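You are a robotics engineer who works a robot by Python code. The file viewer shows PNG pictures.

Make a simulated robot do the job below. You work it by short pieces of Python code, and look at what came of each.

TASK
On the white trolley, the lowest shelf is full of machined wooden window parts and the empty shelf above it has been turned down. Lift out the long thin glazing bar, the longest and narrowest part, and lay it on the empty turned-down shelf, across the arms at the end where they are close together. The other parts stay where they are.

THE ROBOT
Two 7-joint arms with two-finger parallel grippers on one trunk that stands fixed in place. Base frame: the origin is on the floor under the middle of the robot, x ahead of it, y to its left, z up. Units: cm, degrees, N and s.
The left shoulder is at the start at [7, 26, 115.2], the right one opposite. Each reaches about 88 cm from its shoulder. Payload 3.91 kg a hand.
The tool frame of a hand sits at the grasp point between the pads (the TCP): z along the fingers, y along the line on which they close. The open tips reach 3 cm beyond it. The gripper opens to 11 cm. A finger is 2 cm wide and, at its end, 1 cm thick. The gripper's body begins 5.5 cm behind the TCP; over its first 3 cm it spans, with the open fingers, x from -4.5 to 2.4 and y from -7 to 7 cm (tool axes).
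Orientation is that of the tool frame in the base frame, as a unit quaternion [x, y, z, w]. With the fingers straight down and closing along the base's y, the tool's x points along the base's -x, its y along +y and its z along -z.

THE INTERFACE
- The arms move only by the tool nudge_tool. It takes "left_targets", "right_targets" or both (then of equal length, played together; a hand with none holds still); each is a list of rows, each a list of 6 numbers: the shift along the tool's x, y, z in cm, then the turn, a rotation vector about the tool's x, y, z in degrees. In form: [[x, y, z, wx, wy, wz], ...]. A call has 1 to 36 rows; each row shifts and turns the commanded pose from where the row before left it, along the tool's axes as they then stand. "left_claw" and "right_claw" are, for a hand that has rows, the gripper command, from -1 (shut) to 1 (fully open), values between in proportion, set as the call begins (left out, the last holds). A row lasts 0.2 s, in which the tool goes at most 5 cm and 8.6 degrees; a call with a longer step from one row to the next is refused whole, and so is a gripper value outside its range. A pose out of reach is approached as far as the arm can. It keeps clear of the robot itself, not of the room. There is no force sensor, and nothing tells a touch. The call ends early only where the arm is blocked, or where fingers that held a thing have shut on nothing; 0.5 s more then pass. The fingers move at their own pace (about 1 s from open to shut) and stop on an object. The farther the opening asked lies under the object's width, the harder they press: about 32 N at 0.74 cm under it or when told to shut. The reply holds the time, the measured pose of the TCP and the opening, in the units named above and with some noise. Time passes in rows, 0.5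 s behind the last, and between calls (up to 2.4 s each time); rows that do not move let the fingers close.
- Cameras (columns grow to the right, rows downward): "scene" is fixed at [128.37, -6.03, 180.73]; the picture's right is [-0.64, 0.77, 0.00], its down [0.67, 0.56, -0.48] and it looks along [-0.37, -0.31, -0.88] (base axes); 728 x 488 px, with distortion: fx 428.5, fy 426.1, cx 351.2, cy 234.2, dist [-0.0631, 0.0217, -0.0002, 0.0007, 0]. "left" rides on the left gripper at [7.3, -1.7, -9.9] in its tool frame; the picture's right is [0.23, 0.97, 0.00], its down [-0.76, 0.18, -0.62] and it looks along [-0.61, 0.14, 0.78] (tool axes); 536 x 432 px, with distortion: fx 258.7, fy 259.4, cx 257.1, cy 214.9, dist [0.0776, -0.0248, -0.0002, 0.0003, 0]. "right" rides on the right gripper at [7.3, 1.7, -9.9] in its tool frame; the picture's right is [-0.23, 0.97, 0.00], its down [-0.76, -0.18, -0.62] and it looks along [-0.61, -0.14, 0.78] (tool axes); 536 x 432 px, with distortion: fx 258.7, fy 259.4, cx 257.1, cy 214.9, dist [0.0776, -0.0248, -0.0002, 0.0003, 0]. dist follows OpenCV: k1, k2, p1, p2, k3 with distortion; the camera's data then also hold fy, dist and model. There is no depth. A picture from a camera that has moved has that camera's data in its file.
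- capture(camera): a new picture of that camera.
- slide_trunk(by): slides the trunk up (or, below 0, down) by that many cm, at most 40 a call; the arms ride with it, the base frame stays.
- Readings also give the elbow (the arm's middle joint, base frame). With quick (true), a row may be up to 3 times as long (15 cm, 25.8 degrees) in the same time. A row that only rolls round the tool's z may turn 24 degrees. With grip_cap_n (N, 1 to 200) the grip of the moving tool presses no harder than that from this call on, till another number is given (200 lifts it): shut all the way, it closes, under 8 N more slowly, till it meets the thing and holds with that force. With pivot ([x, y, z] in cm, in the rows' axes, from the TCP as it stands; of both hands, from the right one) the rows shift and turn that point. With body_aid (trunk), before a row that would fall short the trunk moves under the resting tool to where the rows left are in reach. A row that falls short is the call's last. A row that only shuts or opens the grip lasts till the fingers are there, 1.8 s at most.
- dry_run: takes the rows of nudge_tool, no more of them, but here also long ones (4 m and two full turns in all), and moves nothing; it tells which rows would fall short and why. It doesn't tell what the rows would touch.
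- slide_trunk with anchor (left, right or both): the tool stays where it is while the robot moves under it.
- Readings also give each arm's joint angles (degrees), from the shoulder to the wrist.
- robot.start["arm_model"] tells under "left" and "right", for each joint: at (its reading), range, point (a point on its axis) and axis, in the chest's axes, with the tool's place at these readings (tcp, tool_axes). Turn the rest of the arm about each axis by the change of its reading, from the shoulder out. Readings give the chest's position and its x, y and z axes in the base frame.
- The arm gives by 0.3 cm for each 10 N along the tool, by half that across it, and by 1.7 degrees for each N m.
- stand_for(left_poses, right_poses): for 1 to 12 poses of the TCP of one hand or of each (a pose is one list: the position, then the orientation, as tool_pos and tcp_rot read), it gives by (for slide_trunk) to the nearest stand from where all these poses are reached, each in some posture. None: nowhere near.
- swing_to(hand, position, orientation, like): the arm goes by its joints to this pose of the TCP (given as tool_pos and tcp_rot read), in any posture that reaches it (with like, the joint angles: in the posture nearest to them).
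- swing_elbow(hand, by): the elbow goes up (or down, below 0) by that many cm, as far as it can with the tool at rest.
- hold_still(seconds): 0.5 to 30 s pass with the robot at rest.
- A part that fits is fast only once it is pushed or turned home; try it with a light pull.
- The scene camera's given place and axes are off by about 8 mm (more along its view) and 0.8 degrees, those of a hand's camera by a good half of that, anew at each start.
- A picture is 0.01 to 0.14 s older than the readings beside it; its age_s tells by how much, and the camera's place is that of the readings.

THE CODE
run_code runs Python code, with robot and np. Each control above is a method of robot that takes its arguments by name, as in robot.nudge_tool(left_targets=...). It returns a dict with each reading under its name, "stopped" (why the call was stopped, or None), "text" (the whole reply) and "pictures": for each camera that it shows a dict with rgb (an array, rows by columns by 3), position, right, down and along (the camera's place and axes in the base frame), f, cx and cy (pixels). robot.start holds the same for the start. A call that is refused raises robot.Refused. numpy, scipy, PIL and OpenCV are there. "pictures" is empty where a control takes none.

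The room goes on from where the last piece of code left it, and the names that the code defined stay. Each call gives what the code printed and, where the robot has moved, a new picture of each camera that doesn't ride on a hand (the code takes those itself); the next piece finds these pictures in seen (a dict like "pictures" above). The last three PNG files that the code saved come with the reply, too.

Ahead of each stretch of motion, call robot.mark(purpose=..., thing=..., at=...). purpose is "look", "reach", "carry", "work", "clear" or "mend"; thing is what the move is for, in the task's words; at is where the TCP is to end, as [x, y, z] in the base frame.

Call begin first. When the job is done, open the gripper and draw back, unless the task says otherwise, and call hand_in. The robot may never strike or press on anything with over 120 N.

Request:
begin()

```text
The code runs in /workdir/runs/start0.
t: 0.0
left_tool_pos: [44.8, -8.83, 114.63]
left_tcp_rot: [0.0, 1.0, 0.0, -0.001]
left_gripper_width: 11.03
left_joint angles: [143.7, -14.9, -117.8, 81.7, -51.3, 56.9, -166.2]
left_elbow: [29.42, 13.7, 143.49]
right_tool_pos: [35.2, -44.42, 106.36]
right_tcp_rot: [0.0, 1.0, 0.0, 0.0]
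right_gripper_width: 11.0
right_joint angles: [-8.1, 129.6, 13.4, 130.1, -64.0, 30.5, 145.0]
right_elbow: [13.4, -54.88, 139.26]
trunk travel left (down, up): [-66.2, 27.8]
chest position: [0.08, -0.06, 115.2]
chest axes: [[1.0, 0.0, -0.0001], [0.0, 1.0, 0.0003], [0.0001, -0.0003, 1.0]]
at 0 s; pictures: scene
```

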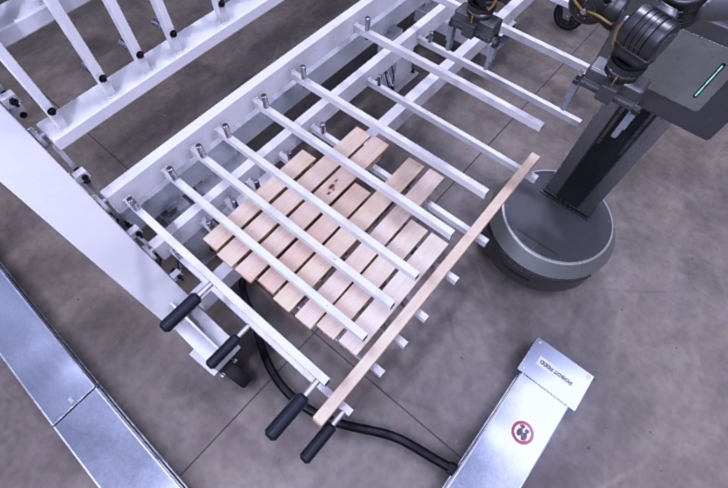

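```python
from PIL import Image
import json
print(robot.start.keys())
print(robot.start['text'])
print(robot.start['arm_model'])
P={}
for c in ['scene','left','right']:
    r=robot.capture(camera=c)
    p=r['pictures'][c]; P[c]=p
    print(c,{k:v for k,v in p.items() if k!='rgb'})
    im=Image.fromarray(p['rgb'].astype(np.uint8))
    im=im.resize((im.width*2,im.height*2),Image.LANCZOS); im.save(c+'0.png')
```

```text
dict_keys(['stopped', 'text', 't', 'left_tool_pos', 'left_tcp_rot', 'left_gripper_width', 'left_joint angles', 'left_elbow', 'right_tool_pos', 'right_tcp_rot', 'right_gripper_width', 'right_joint angles', 'right_elbow', 'trunk travel left (down, up)', 'chest position', 'chest axes', 'pictures', 'arm_model'])
t: 0.0
left_tool_pos: [44.8, -8.83, 114.63]
left_tcp_rot: [0.0, 1.0, 0.0, -0.001]
left_gripper_width: 11.03
left_joint angles: [143.7, -14.9, -117.8, 81.7, -51.3, 56.9, -166.2]
left_elbow: [29.42, 13.7, 143.49]
right_tool_pos: [35.2, -44.42, 106.36]
right_tcp_rot: [0.0, 1.0, 0.0, 0.0]
right_gripper_width: 11.0
right_joint angles: [-8.1, 129.6, 13.4, 130.1, -64.0, 30.5, 145.0]
right_elbow: [13.4, -54.88, 139.26]
trunk travel left (down, up): [-66.2, 27.8]
chest position: [0.08, -0.06, 115.2]
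chest axes: [[1.0, 0.0, -0.0001], [0.0, 1.0, 0.0003], [0.0001, -0.0003, 1.0]]
{'left': {'at': [143.66, -14.87, -117.85, 81.67, -51.32, 56.86, -166.21], 'range': [[-66.0, 170.0], [-23.0, 147.0], [-147.0, 147.0], [2.0, 144.0], [-84.0, 84.0], [-115.0, 115.0], [-172.0, 172.0]], 'point': [[6.99, 18.81, 0.0], [6.99, 26.05, 0.0], [13.49, 23.14, 8.84], [29.41, 13.7, 28.04], [38.53, -7.2, 22.71], [44.84, -8.74, 18.47], [44.83, -8.74, 12.97]], 'axis': [[0.0, -1.0, 0.0003], [-0.8056, 0.0002, 0.5925], [-0.5727, 0.2563, -0.7787], [0.7833, 0.4514, -0.4275], [-0.5316, 0.1298, -0.837], [0.2379, 0.9713, -0.0005], [0.0008, 0.0004, 1.0]], 'slides': [False, False, False, False, False, False, False], 'tcp': [44.82, -8.75, -0.53], 'tool_axes': [[-1.0, -0.0005, 0.0008], [-0.0005, 1.0, -0.0004], [-0.0008, -0.0004, -1.0]]}, 'right': {'at': [-8.13, 129.64, 13.36, 130.1, -64.02, 30.52, 145.03], 'range': [[-66.0, 170.0], [-23.0, 147.0], [-147.0, 147.0], [2.0, 144.0], [-84.0, 84.0], [-115.0, 115.0], [-172.0, 172.0]], 'point': [[6.99, -18.75, 0.01], [6.99, -25.98, 0.02], [8.01, -34.72, 7.19], [13.46, -54.66, 24.04], [31.84, -42.06, 16.86], [35.07, -44.32, 10.18], [35.07, -44.33, 4.68]], 'axis': [[0.0, -1.0, 0.0003], [-0.99, 0.0, 0.1413], [0.0901, -0.7699, 0.6318], [-0.123, 0.6209, 0.7742], [0.7056, -0.4939, 0.5082], [0.5735, 0.8192, -0.0001], [0.0003, -0.0003, -1.0]], 'slides': [False, False, False, False, False, False, False], 'tcp': [35.08, -44.33, -8.82], 'tool_axes': [[-1.0, 0.0005, -0.0003], [0.0005, 1.0, -0.0003], [0.0003, -0.0003, -1.0]]}}
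scene {'position': array([128.37,  -6.03, 180.73]), 'right': array([-0.6417,  0.767 ,  0.    ]), 'down': array([ 0.6733,  0.5633, -0.4788]), 'along': array([-0.3673, -0.3073, -0.8779]), 'f': 428.5, 'cx': 351.2, 'cy': 234.2, 'fy': 426.1, 'dist': array([-0.0631,  0.0217, -0.0002,  0.0007,  0.    ]), 'model': 'radial', 'age_s': 0.046}
left {'position': array([ 37.45, -10.47, 124.61]), 'right': array([-2.271e-01,  9.738e-01, -1.000e-04]), 'down': array([0.7625, 0.1778, 0.6222]), 'along': array([ 0.6059,  0.1412, -0.7829]), 'f': 258.7, 'cx': 257.1, 'cy': 214.9, 'fy': 259.4, 'dist': array([ 0.0776, -0.0248, -0.0002,  0.0003,  0.    ]), 'model': 'radial', 'age_s': 0.032}
right {'position': array([ 27.76, -42.72, 116.17]), 'right': array([2.265e-01, 9.740e-01, 9.000e-04]), 'down': array([ 0.7616, -0.1777,  0.6232]), 'along': array([ 0.6072, -0.1404, -0.7821]), 'f': 258.7, 'cx': 257.1, 'cy': 214.9, 'fy': 259.4, 'dist': array([ 0.0776, -0.0248, -0.0002,  0.0003,  0.    ]), 'model': 'radial', 'age_s': 0.042}
at 0 s; pictures: scene0.png, left0.png, right0.png
```

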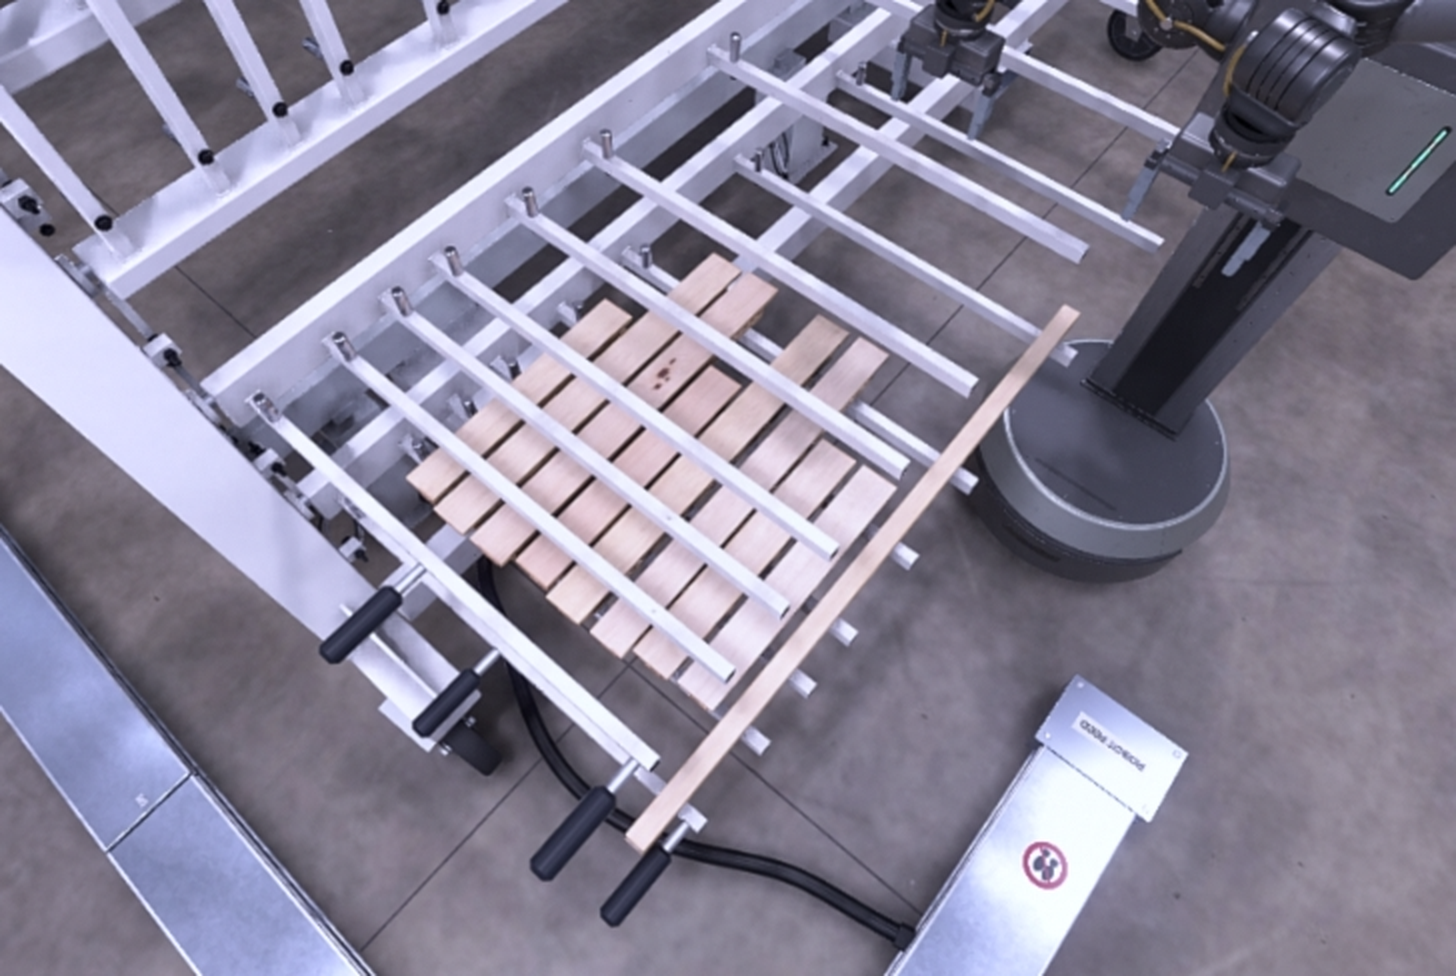

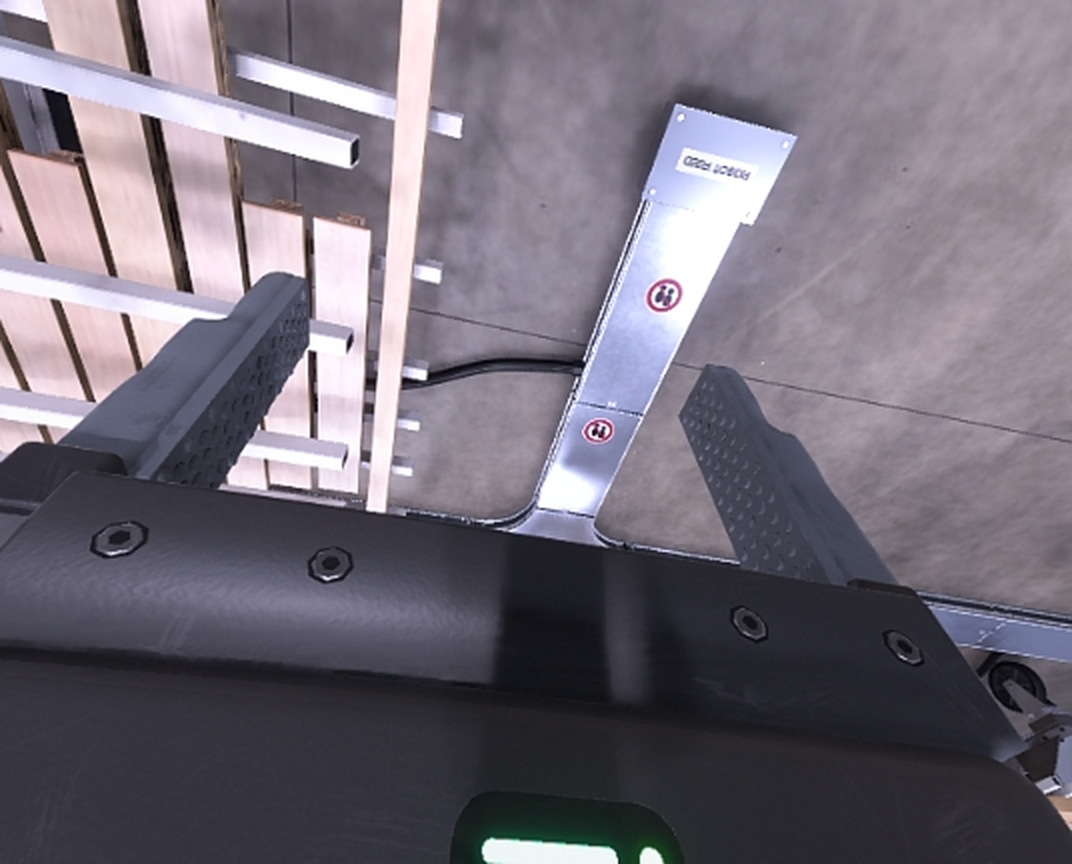

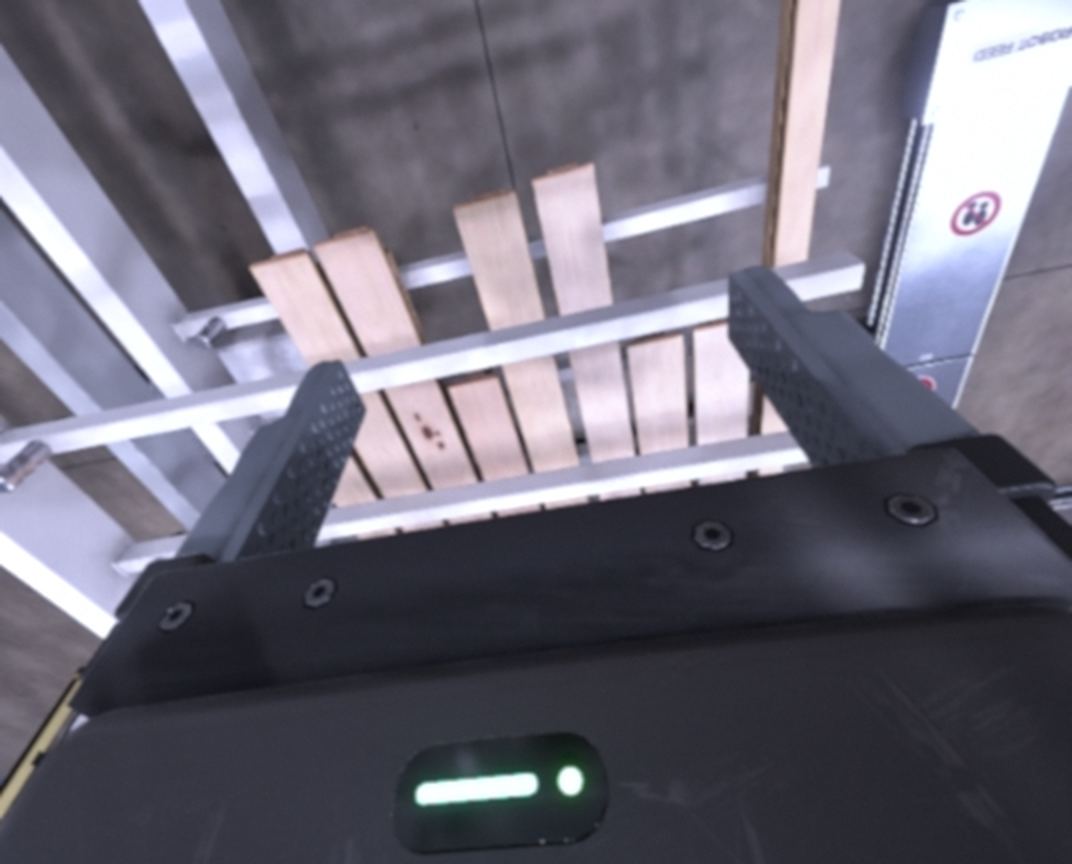

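```python
import cv2
from PIL import ImageDraw
from scipy.spatial.transform import Rotation as R
def KD(p):
    return np.array([[p['f'],0,p['cx']],[0,p.get('fy',p['f']),p['cy']],[0,0,1.]]),np.array(p['dist'],float)
def ray(p,u,v):
    K,D=KD(p)
    x,y=cv2.undistortPointsIter(np.array([[[u,v]]],float),K,D,None,None,(3,50,1e-9))[0,0]
    d=x*np.array(p['right'])+y*np.array(p['down'])+np.array(p['along'])
    return np.array(p['position'],float),d/np.linalg.norm(d)
def proj(p,X):
    K,D=KD(p); X=np.atleast_2d(np.array(X,float))-p['position']
    M=np.array([p['right'],p['down'],p['along']])
    return cv2.projectPoints(X@M.T,np.zeros(3),np.zeros(3),K,D)[0][:,0]
def onz(p,u,v,z):
    o,d=ray(p,u,v); return o+d*(z-o[2])/d[2]
def tri(*obs):
    A=np.zeros((3,3));b=np.zeros(3);rs=[]
    for p,u,v in obs:
        o,d=ray(p,u,v);M=np.eye(3)-np.outer(d,d);A+=M;b+=M@o;rs.append((o,M))
    X=np.linalg.solve(A,b)
    return X.round(2),[round(float(np.linalg.norm(M@(X-o))),2) for o,M in rs]
def crop(p,box,s,name,step=20,pts=None):
    im=Image.fromarray(p['rgb'].astype(np.uint8)).crop(box)
    im=im.resize((im.width*s,im.height*s),Image.BICUBIC);d=ImageDraw.Draw(im)
    for u in range(-(-box[0]//step)*step,box[2],step):
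        x=(u-box[0]+.5)*s;d.line([x,0,x,8],fill='red');d.text((x+2,8),str(u),fill='red')
    for v in range(-(-box[1]//step)*step,box[3],step):
        y=(v-box[1]+.5)*s;d.line([0,y,8,y],fill='red');d.text((10,y-5),str(v),fill='red')
    if pts is not None:
        for u,v in pts:
            x=(u-box[0]+.5)*s;y=(v-box[1]+.5)*s;d.ellipse([x-2,y-2,x+2,y+2],fill='lime')
    im.save(name)
crop(P['scene'],(400,120,600,320),6,'a.png')
crop(P['scene'],(250,270,450,470),6,'b.png')
crop(P['left'],(90,0,290,270),5,'c.png')
```

```text
at 0 s; pictures: a.png, b.png, c.png
```

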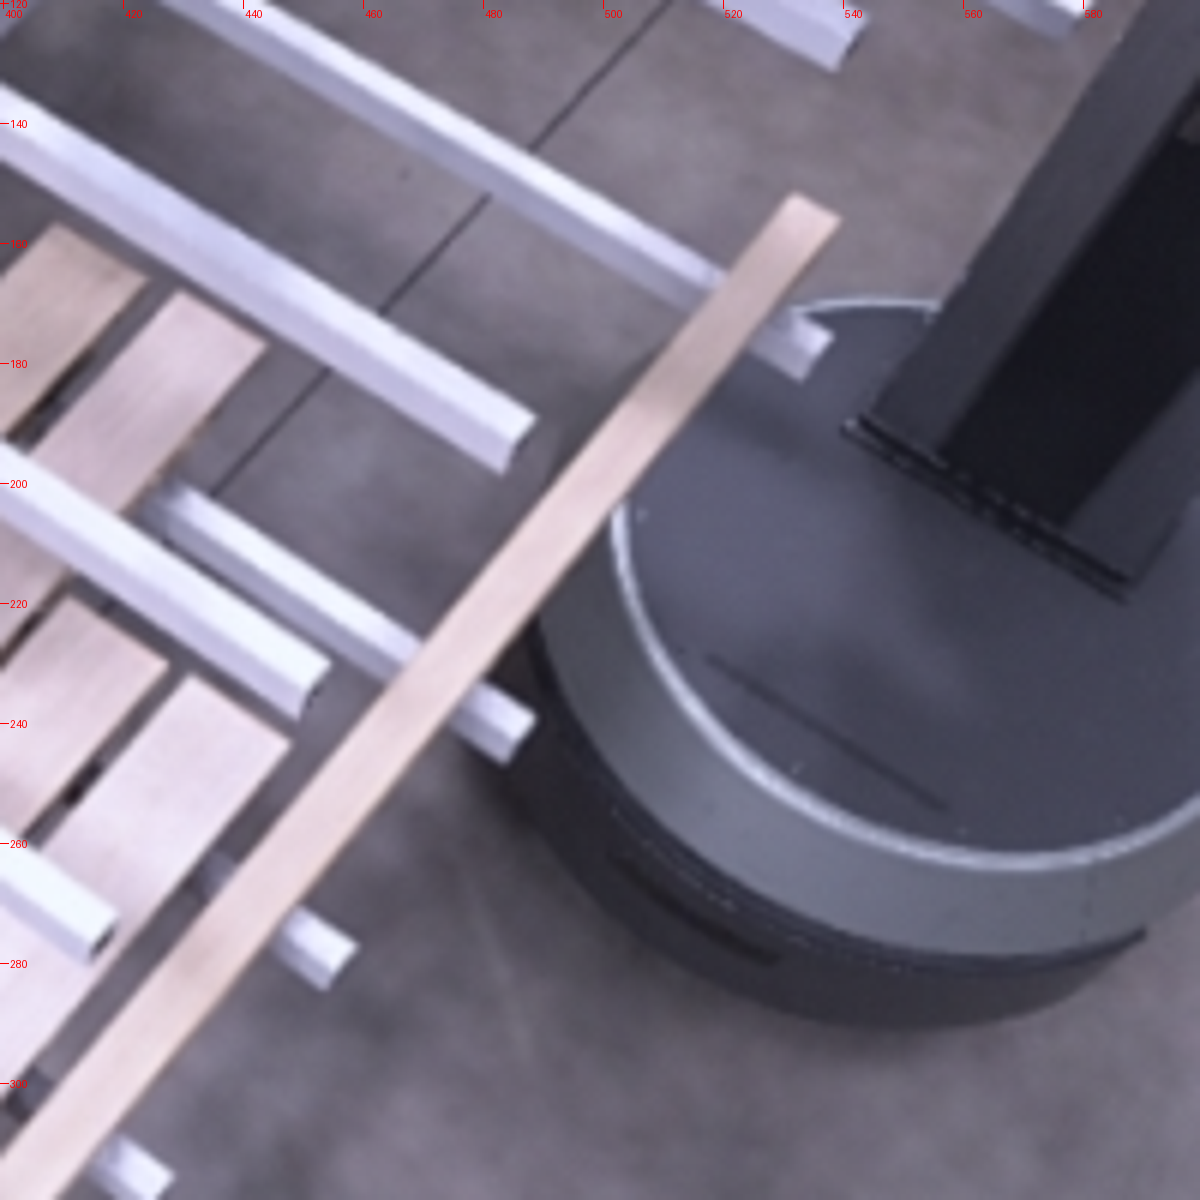

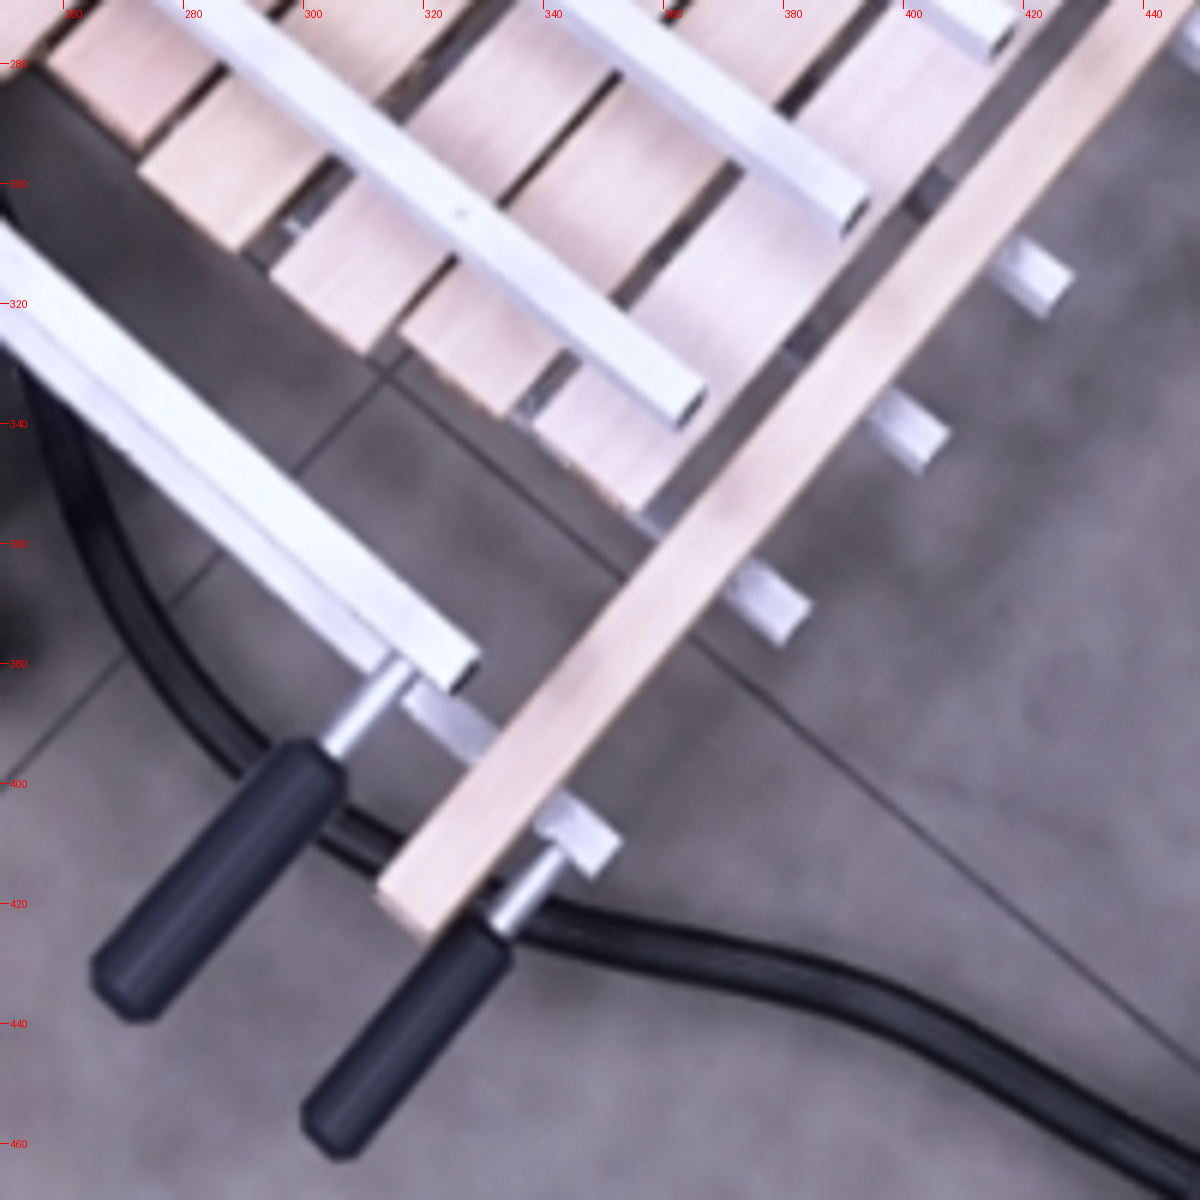

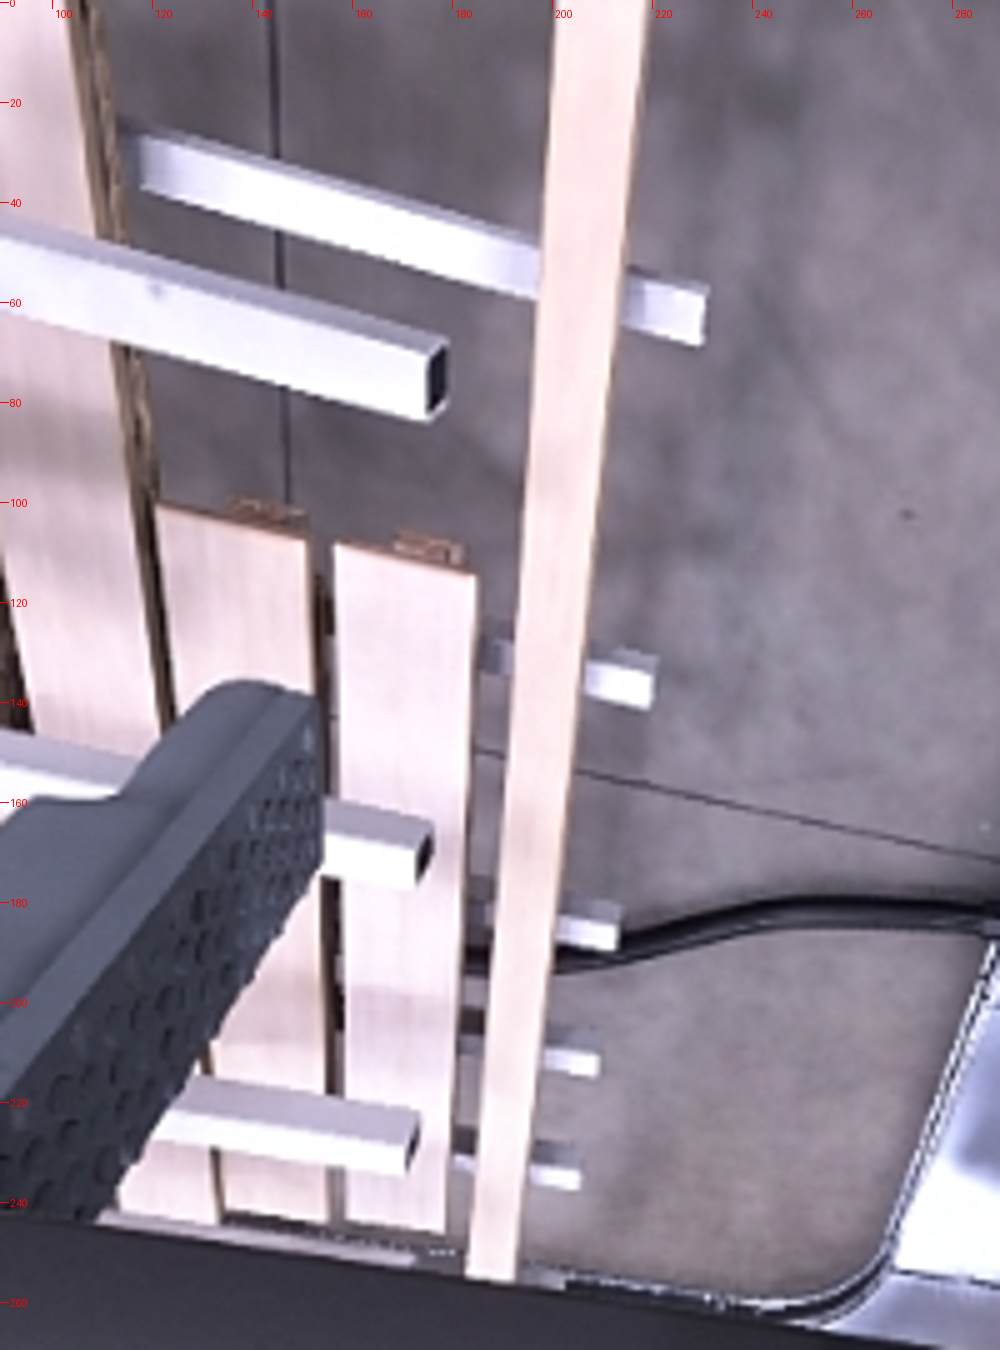

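```python
S,L,Rr=P['scene'],P['left'],P['right']
print('board8 corner +y',tri((S,448,243),(L,184.5,114.5)))
print('board8 corner -y',tri((S,431,231.7),(L,156,108)),tri((S,431,231.7),(L,156,108),(Rr,346.5,164.5)))
print('board7 corner +y',tri((S,427.5,229.5),(L,150.5,107.5)),tri((S,427.5,229.5),(L,150.5,107.5),(Rr,341.5,167)))
print('board7 corner -y',tri((S,411,218.7),(L,120.5,100.5)),tri((S,411,218.7),(L,120.5,100.5),(Rr,313.5,173)))
print('low2',tri((S,488.7,238.7),(L,230.5,58.5)))
print('low3',tri((S,459,277),(L,220,134.5)))
print('low4',tri((S,428.3,315.3),(L,212.7,184)))
print('low5',tri((S,407.7,341.3),(L,209,210)))
print('low6',tri((S,384.5,370.3),(L,205,233.5)))
for n,(u,v) in dict(a=(488.7,189),b=(454.5,229.7),c=(419.3,272),d=(394.3,301.3),e=(367,334)).items():
    for m,(u2,v2) in dict(A=(175,70.5),B=(172.5,169),C=(170.5,228)).items():
        print(n,m,tri((S,u,v),(L,u2,v2)))
crop(P['right'],(250,0,470,240),5,'a.png')
crop(P['scene'],(80,0,420,260),4,'b.png')
```

```text
board8 corner +y (array([ 61.06, -22.58,  60.93]), [0.1, 0.1])
board8 corner -y (array([ 61.16, -29.04,  60.98]), [0.09, 0.09]) (array([ 61.04, -28.98,  60.84]), [0.06, 0.24, 0.27])
board7 corner +y (array([ 61.31, -30.28,  61.11]), [0.03, 0.03]) (array([ 61.22, -30.19,  61.07]), [0.1, 0.15, 0.24])
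board7 corner -y (array([ 61.42, -36.74,  61.09]), [0.03, 0.03]) (array([ 61.33, -36.67,  61.01]), [0.08, 0.15, 0.22])
low2 (array([ 48.21, -13.88,  55.95]), [0.25, 0.25])
low3 (array([ 66.04, -13.92,  55.64]), [0.23, 0.23])
low4 (array([ 82.42, -14.1 ,  55.08]), [0.15, 0.15])
low5 (array([ 92.87, -14.11,  55.1 ]), [0.1, 0.1])
low6 (array([103.9 , -14.24,  55.09]), [0.15, 0.15])
a A (array([ 48.3 , -20.96,  78.35]), [0.1, 0.1])
a B (array([ 58.16, -18.66,  90.82]), [0.4, 0.4])
a C (array([ 63.45, -17.4 ,  97.53]), [0.67, 0.67])
b A (array([ 53.28, -24.98,  57.29]), [0.88, 0.88])
b B (array([ 66.  , -21.14,  77.96]), [0.07, 0.07])
b C (array([ 72.31, -19.21,  88.24]), [0.35, 0.35])
c A (array([ 60.16, -30.43,  28.39]), [2.03, 2.03])
c B (array([ 75.56, -24.11,  62.31]), [0.69, 0.69])
c C (array([ 82.46, -21.24,  77.58]), [0.07, 0.07])
d A (array([ 66.57, -35.56,   1.6 ]), [3.02, 3.02])
d B (array([ 83.38, -26.59,  49.52]), [1.14, 1.14])
d C (array([ 90.29, -22.85,  69.37]), [0.34, 0.34])
e A (array([ 76.08, -42.94, -37.67]), [4.62, 4.62])
e B (array([ 93.44, -29.69,  33.11]), [1.81, 1.81])
e C (array([ 99.78, -24.73,  59.42]), [0.75, 0.75])
at 0 s; pictures: a.png, b.png
```

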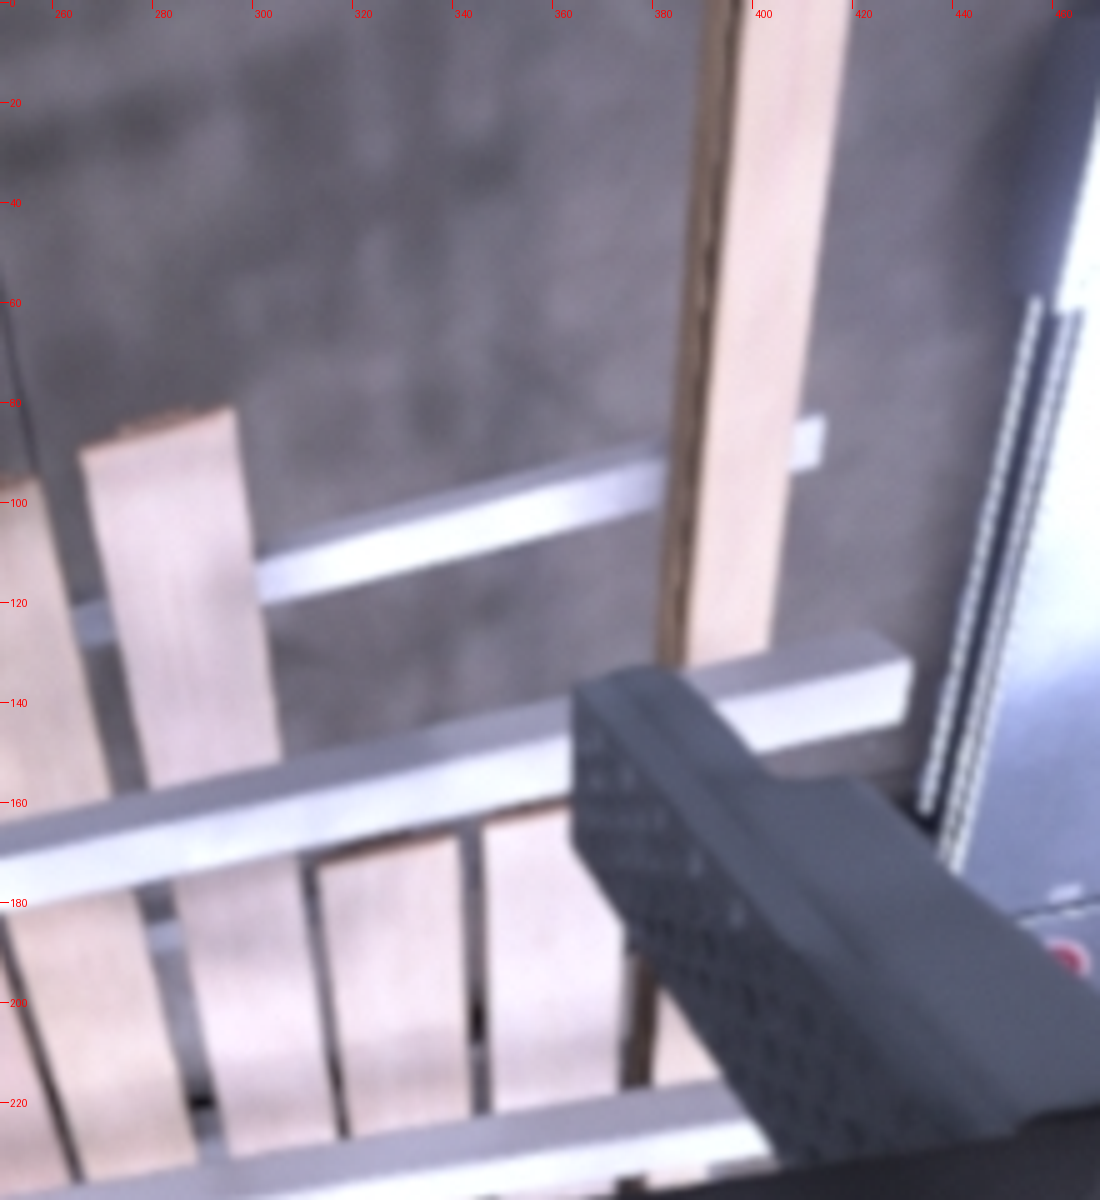

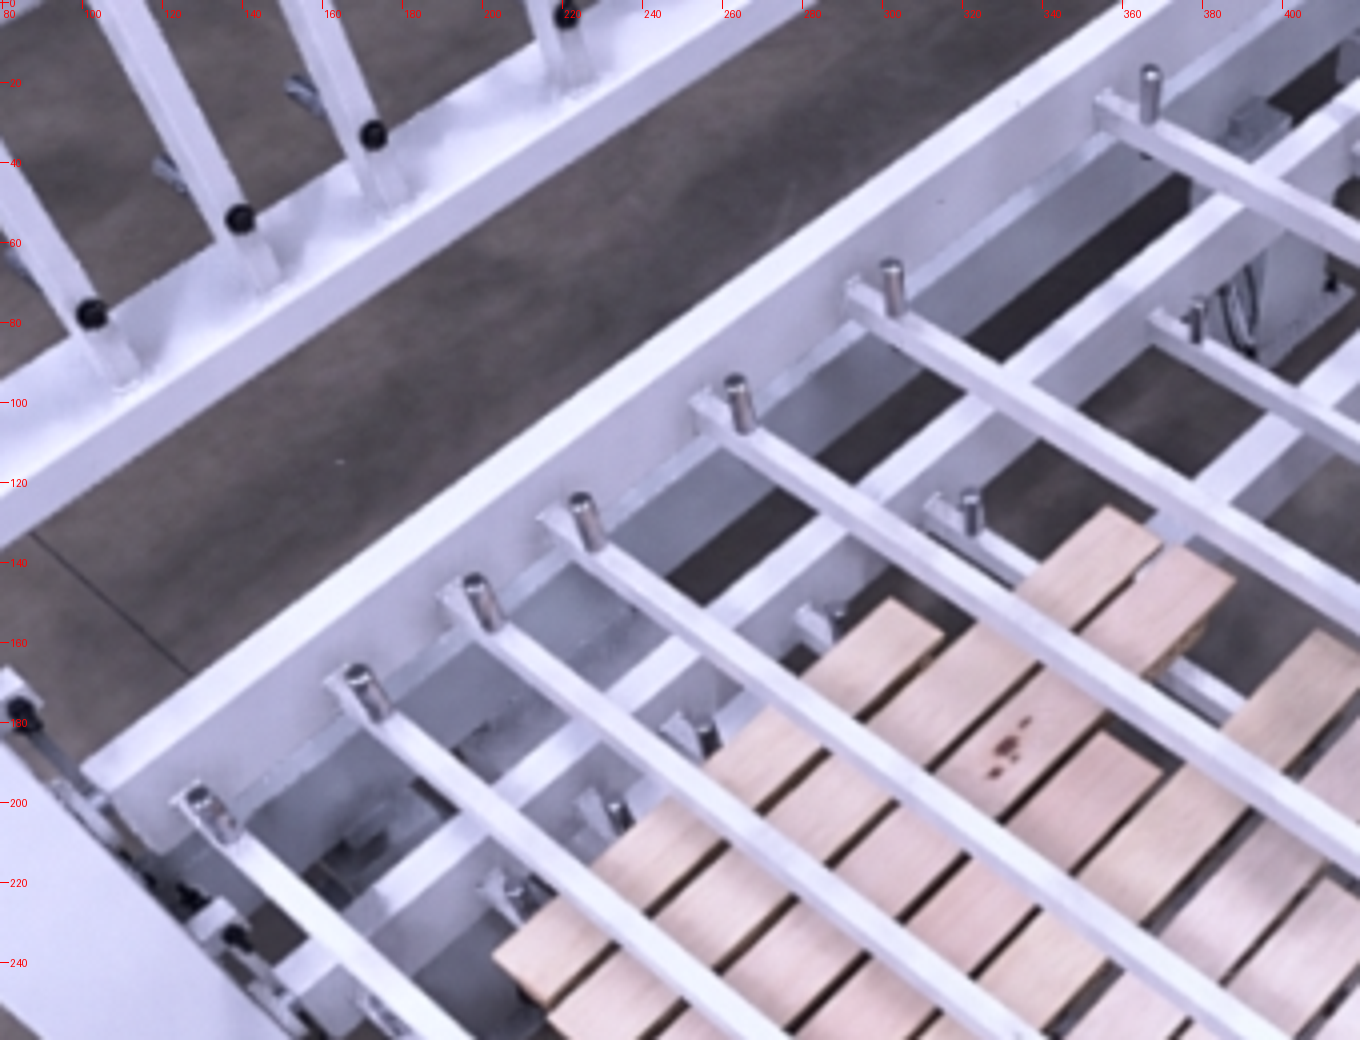

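```python
def plane(p,a,b):
    o,d1=ray(p,*a);_,d2=ray(p,*b);n=np.cross(d1,d2);n/=np.linalg.norm(n);return o,n
def hit(p,u,v,pl):
    o,d=ray(p,u,v);return (o+d*((pl[0]-o)@pl[1])/(d@pl[1])).round(2)
# bar top edges in right cam
pr_m=plane(Rr,(398.5,0),(386.5,130)); pr_p=plane(Rr,(419.3,0),(403.3,128))
for uv in [(200.5,0),(193.5,110),(183,252)]: print('L -y edge',hit(L,*uv,pr_m))
for uv in [(218.3,0),(207.5,110),(192.5,252)]: print('L +y edge',hit(L,*uv,pr_p))
for uv in [(531.5,151.3),(312,416.7)]: print('S -y',hit(S,*uv,pr_m))
for uv in [(539.7,155.5),(321.5,424.5)]: print('S +y',hit(S,*uv,pr_p))
# upper arm at x=48 in right cam, near top edge
pu=plane(Rr,(250,171),(431.5,131.5))
print(tri((S,488.7,189),(L,175,70.5),(Rr,431.5,131.5)))
for uv in [(488.7,189),(400,134),(311,79)]: print('up',hit(S,*uv,pu))
print('pin',tri((S,302,66),(Rr,2,243)))
for n,uv in dict(u0=(544,124),u1=(488.7,189),u2=(454.5,229.7),u3=(419.3,272),u4=(394.3,301.3),u5=(367,334),u6=(329.5,378.3)).items(): print(n,onz(S,*uv,78).round(1))
for n,uv in dict(l0=(582,120),l1=(538.3,175.3),l2=(488.7,238.7),l7=(353,409.5)).items(): print(n,onz(S,*uv,55.5).round(1))
```

```text
L -y edge [ 39.8  -20.69  60.88]
L -y edge [ 59.48 -20.67  61.06]
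L -y edge [108.38 -20.53  61.35]
L +y edge [ 39.03 -17.49  60.91]
L +y edge [ 58.61 -17.46  61.34]
L +y edge [106.81 -17.24  62.12]
S -y [  8.58 -20.23  59.31]
S -y [126.63 -20.71  62.02]
S +y [  8.07 -16.99  59.  ]
S +y [126.48 -17.47  63.13]
(array([ 48.18, -21.06,  78.01]), [0.19, 0.2, 0.17])
up [ 48.05 -20.91  77.99]
up [ 47.99 -53.3   78.19]
up [ 47.81 -91.39  78.63]
pin (array([ 49.51, -93.02,  83.42]), [0.76, 0.76])
u0 [ 14.  -20.4  78. ]
u1 [ 48.1 -20.9  78. ]
u2 [ 66.  -21.1  78. ]
u3 [ 82.7 -21.1  78. ]
u4 [ 93.3 -21.2  78. ]
u5 [104.2 -21.2  78. ]
u6 [118.  -21.3  78. ]
l0 [-23.1 -12.7  55.5]
l1 [ 13.3 -13.3  55.5]
l2 [ 47.9 -13.7  55.5]
l7 [117.9 -14.2  55.5]
at 0 s; pictures: none, as the robot has not moved
```

```python
def avg(c,n=8):
    ps=[robot.capture(camera=c)['pictures'][c] for _ in range(n)]
    p=dict(ps[0]);p['rgb']=np.mean([q['rgb'].astype(float) for q in ps],0)
    for k in ['position','right','down','along']: p[k]=np.mean([q[k] for q in ps],0)
    return p
S=avg('scene',6);L=avg('left',6);Rr=avg('right',6)
crop(S,(430,0,728,160),5,'a.png')
crop(S,(295,380,365,440),14,'b.png',10)
crop(Rr,(360,40,440,140),10,'c.png',10)
```

```text
at 0 s; pictures: a.png, b.png, c.png
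```

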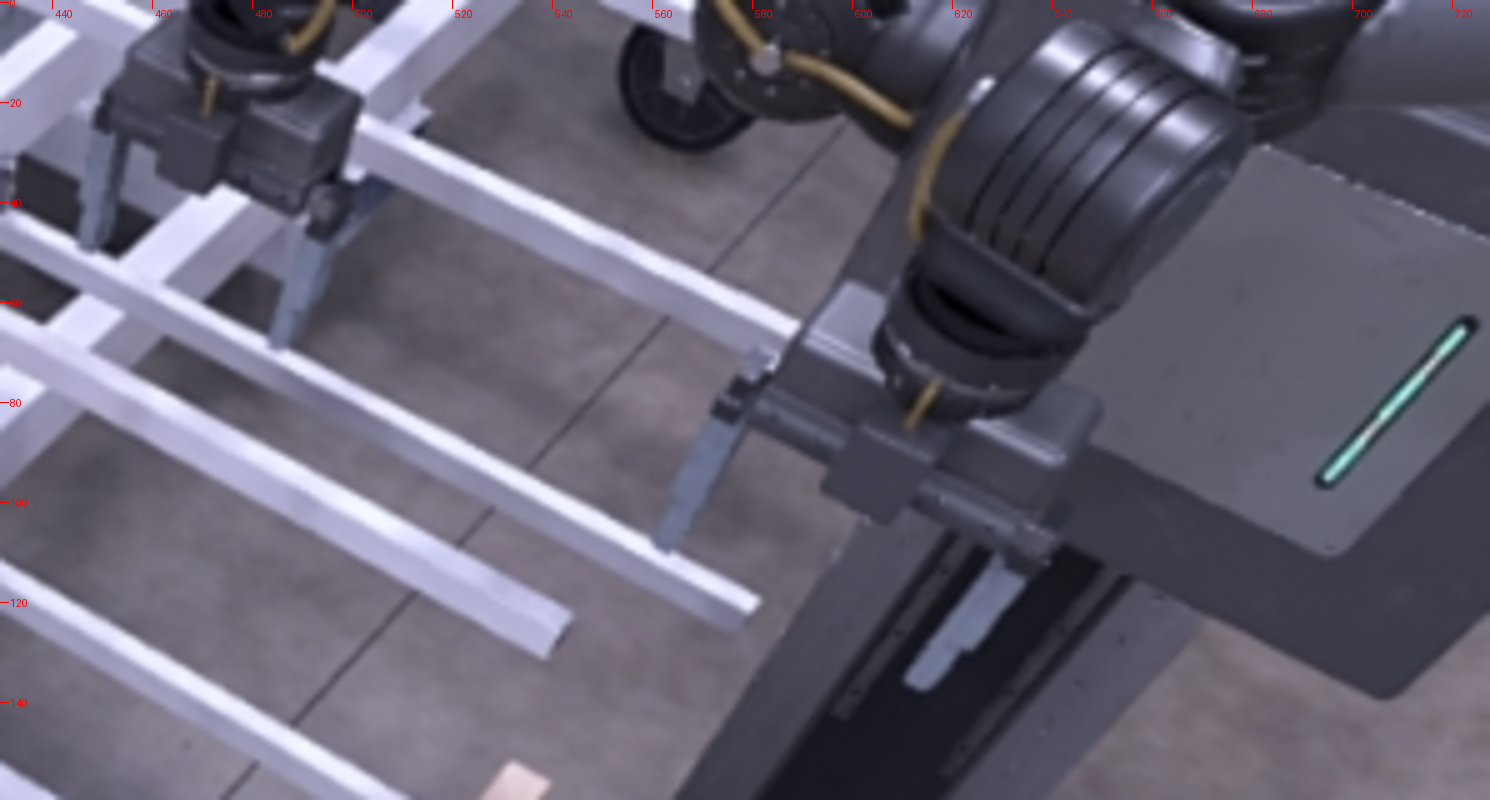

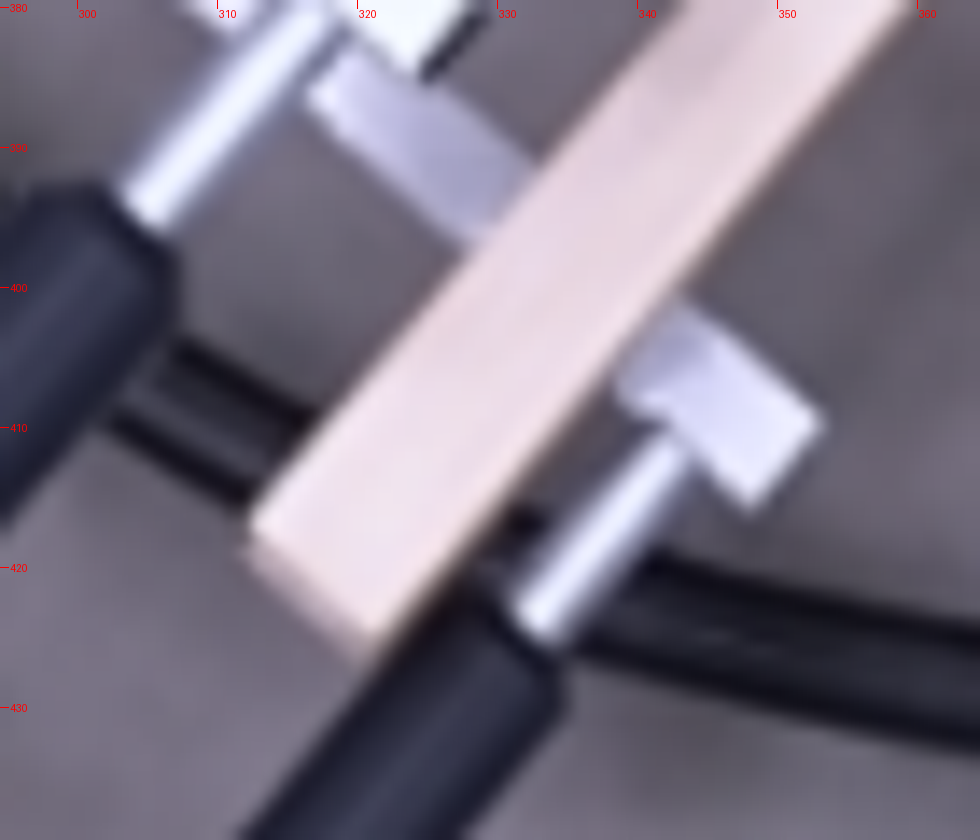

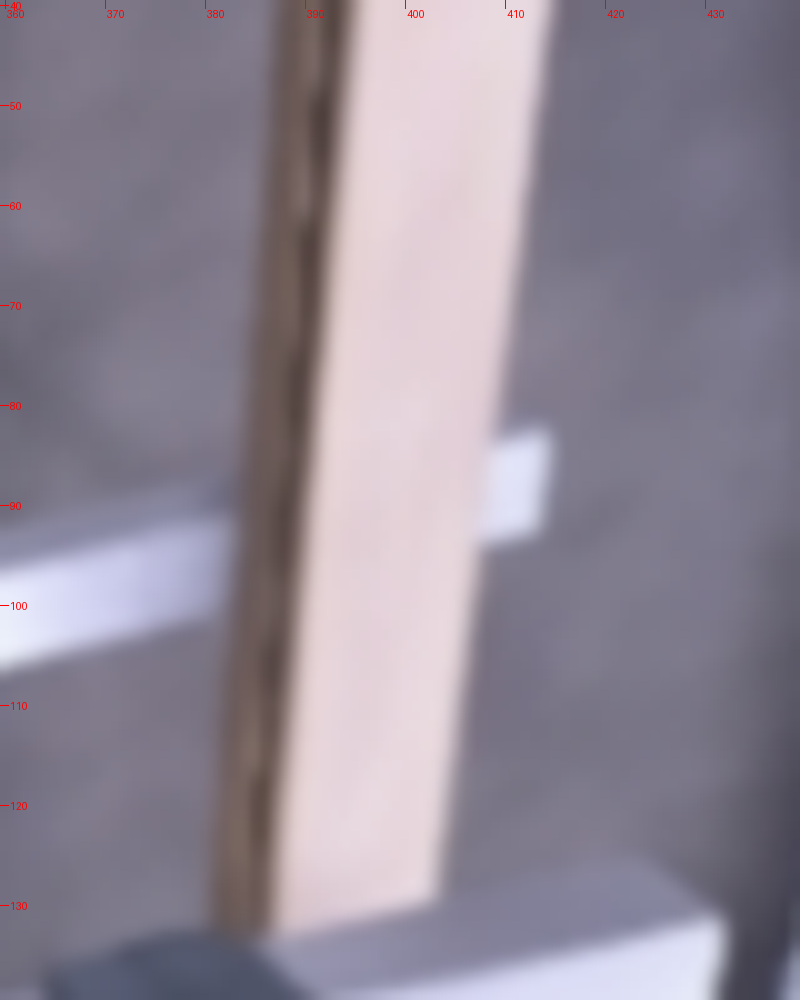

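```python
def onax(p,u,v,ax,val):
    o,d=ray(p,u,v); return (o+d*(val-o[ax])/d[ax]).round(2)
print('bar side bottom',onax(Rr,383,90,1,-20.67),onax(Rr,383,90,2,55.7), 'top',onax(Rr,389.7,90,1,-20.67))
print('low2',tri((S,488.7,238.7),(L,230.5,58.5),(Rr,414.5,82.5)), tri((L,229.7,68),(Rr,413.3,92.7)))
for uv in [(531.5,151.3),(539.7,155.5),(312,416.7),(321.5,424.7)]: print('bar end',onax(S,*uv,2,61))
print('base top circle')
for z in [15,20,25,30]:
    pts=np.array([onz(S,u,v,z)[:2] for u,v in [(502.5,205),(510,232),(533,253),(568,263),(600,253),(612.5,225),(545,169.3)]])
    A=np.c_[2*pts,np.ones(len(pts))];s=np.linalg.lstsq(A,(pts**2).sum(1),rcond=None)[0]
    print(z,s[:2].round(1),np.sqrt(s[2]+s[0]**2+s[1]**2).round(1),onax(S,541,189,2,z),onax(S,588,218,2,z))
print('chest')
for uv in [(724,64),(694,96),(695,111),(706,139),(648,89),(682,28),(728,119),(660,116)]:
    print(uv,[tuple(onax(S,*uv,0,x)) for x in (5,10,15,20)])
print(proj(S,[[7,-26,115.2],[7,-18.8,115.2],[7,0,115.2],[7,18.8,115.2],L['position'],Rr['position'],[44.8,-14.33,111.63],[44.8,-3.33,111.63],[35.2,-49.9,103.4],[35.2,-38.9,103.4]]))
R0=R.from_quat([0,1,0,0])
def lean(a): return R.from_euler('y',-a,degrees=True)*R0
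print(lean(30).as_matrix().round(3))
q=lean(30).as_quat().tolist()
print(robot.stand_for(right_poses=[[68.4,-19,60]+q,[70,-11,86]+q,[69,-36,82]+q]))
crop(S,(480,0,728,300),4,'a.png')
```

```text
bar side bottom [ 47.37 -20.67  57.43] [ 47.95 -20.02  55.7 ] top [ 46.59 -20.67  60.72]
low2 (array([ 48.13, -13.91,  55.75]), [0.27, 0.26, 0.09]) (array([ 50.02, -14.  ,  55.96]), [0.05, 0.05])
bar end [ 10.25 -20.03  61.  ]
bar end [ 10.04 -16.81  61.  ]
bar end [126.61 -20.84  61.  ]
bar end [126.48 -17.64  61.  ]
base top circle
15 [-9.8  1.3] 25.3 [-17.42 -10.86  15.  ] [-17.02  13.64  15.  ]
20 [-5.7  1.1] 24.5 [-13.02 -10.71  20.  ] [-12.63  13.04  20.  ]
25 [-1.5  0.8] 23.7 [ -8.62 -10.57  25.  ] [-8.24 12.45 25.  ]
30 [2.7 0.6] 23.0 [ -4.22 -10.42  30.  ] [-3.86 11.86 30.  ]
chest
(724, 64) [(np.float64(5.0), np.float64(9.33), np.float64(112.55)), (np.float64(10.0), np.float64(8.71), np.float64(115.31)), (np.float64(15.0), np.float64(8.08), np.float64(118.07)), (np.float64(20.0), np.float64(7.46), np.float64(120.84))]
(694, 96) [(np.float64(5.0), np.float64(9.21), np.float64(102.12)), (np.float64(10.0), np.float64(8.59), np.float64(105.31)), (np.float64(15.0), np.float64(7.97), np.float64(108.5)), (np.float64(20.0), np.float64(7.36), np.float64(111.68))]
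(695, 111) [(np.float64(5.0), np.float64(12.01), np.float64(98.49)), (np.float64(10.0), np.float64(11.28), np.float64(101.82)), (np.float64(15.0), np.float64(10.55), np.float64(105.15)), (np.float64(20.0), np.float64(9.82), np.float64(108.49))]
(706, 139) [(np.float64(5.0), np.float64(19.26), np.float64(92.55)), (np.float64(10.0), np.float64(18.24), np.float64(96.13)), (np.float64(15.0), np.float64(17.21), np.float64(99.7)), (np.float64(20.0), np.float64(16.19), np.float64(103.27))]
(648, 89) [(np.float64(5.0), np.float64(-1.12), np.float64(98.26)), (np.float64(10.0), np.float64(-1.32), np.float64(101.6)), (np.float64(15.0), np.float64(-1.52), np.float64(104.95)), (np.float64(20.0), np.float64(-1.72), np.float64(108.29))]
(682, 28) [(np.float64(5.0), np.float64(-3.57), np.float64(116.31)), (np.float64(10.0), np.float64(-3.67), np.float64(118.92)), (np.float64(15.0), np.float64(-3.77), np.float64(121.53)), (np.float64(20.0), np.float64(-3.87), np.float64(124.14))]
(728, 119) [(np.float64(5.0), np.float64(19.36), np.float64(100.47)), (np.float64(10.0), np.float64(18.33), np.float64(103.72)), (np.float64(15.0), np.float64(17.3), np.float64(106.97)), (np.float64(20.0), np.float64(16.27), np.float64(110.22))]
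(660, 116) [(np.float64(5.0), np.float64(6.02), np.float64(92.51)), (np.float64(10.0), np.float64(5.53), np.float64(96.09)), (np.float64(15.0), np.float64(5.04), np.float64(99.66)), (np.float64(20.0), np.float64(4.55), np.float64(103.24))]
[[591.37451077  -0.77277282]
 [617.5911679   10.47354641]
 [690.79026629  42.13594326]
 [772.31773398  77.16271675]
 [623.22873887  52.84144615]
 [496.81414527   5.76771085]
 [563.02913651 110.0669986 ]
 [609.05528347 134.49134102]
 [446.86478494  50.82982796]
 [481.48303712  68.57972793]]
[[-0.866  0.     0.5  ]
 [ 0.     1.     0.   ]
 [-0.5    0.    -0.866]]
{'stopped': None, 'text': 'by: -20.0', 'by': -20.0, 'pictures': {}}
at 0 s; pictures: scene, a.png
```

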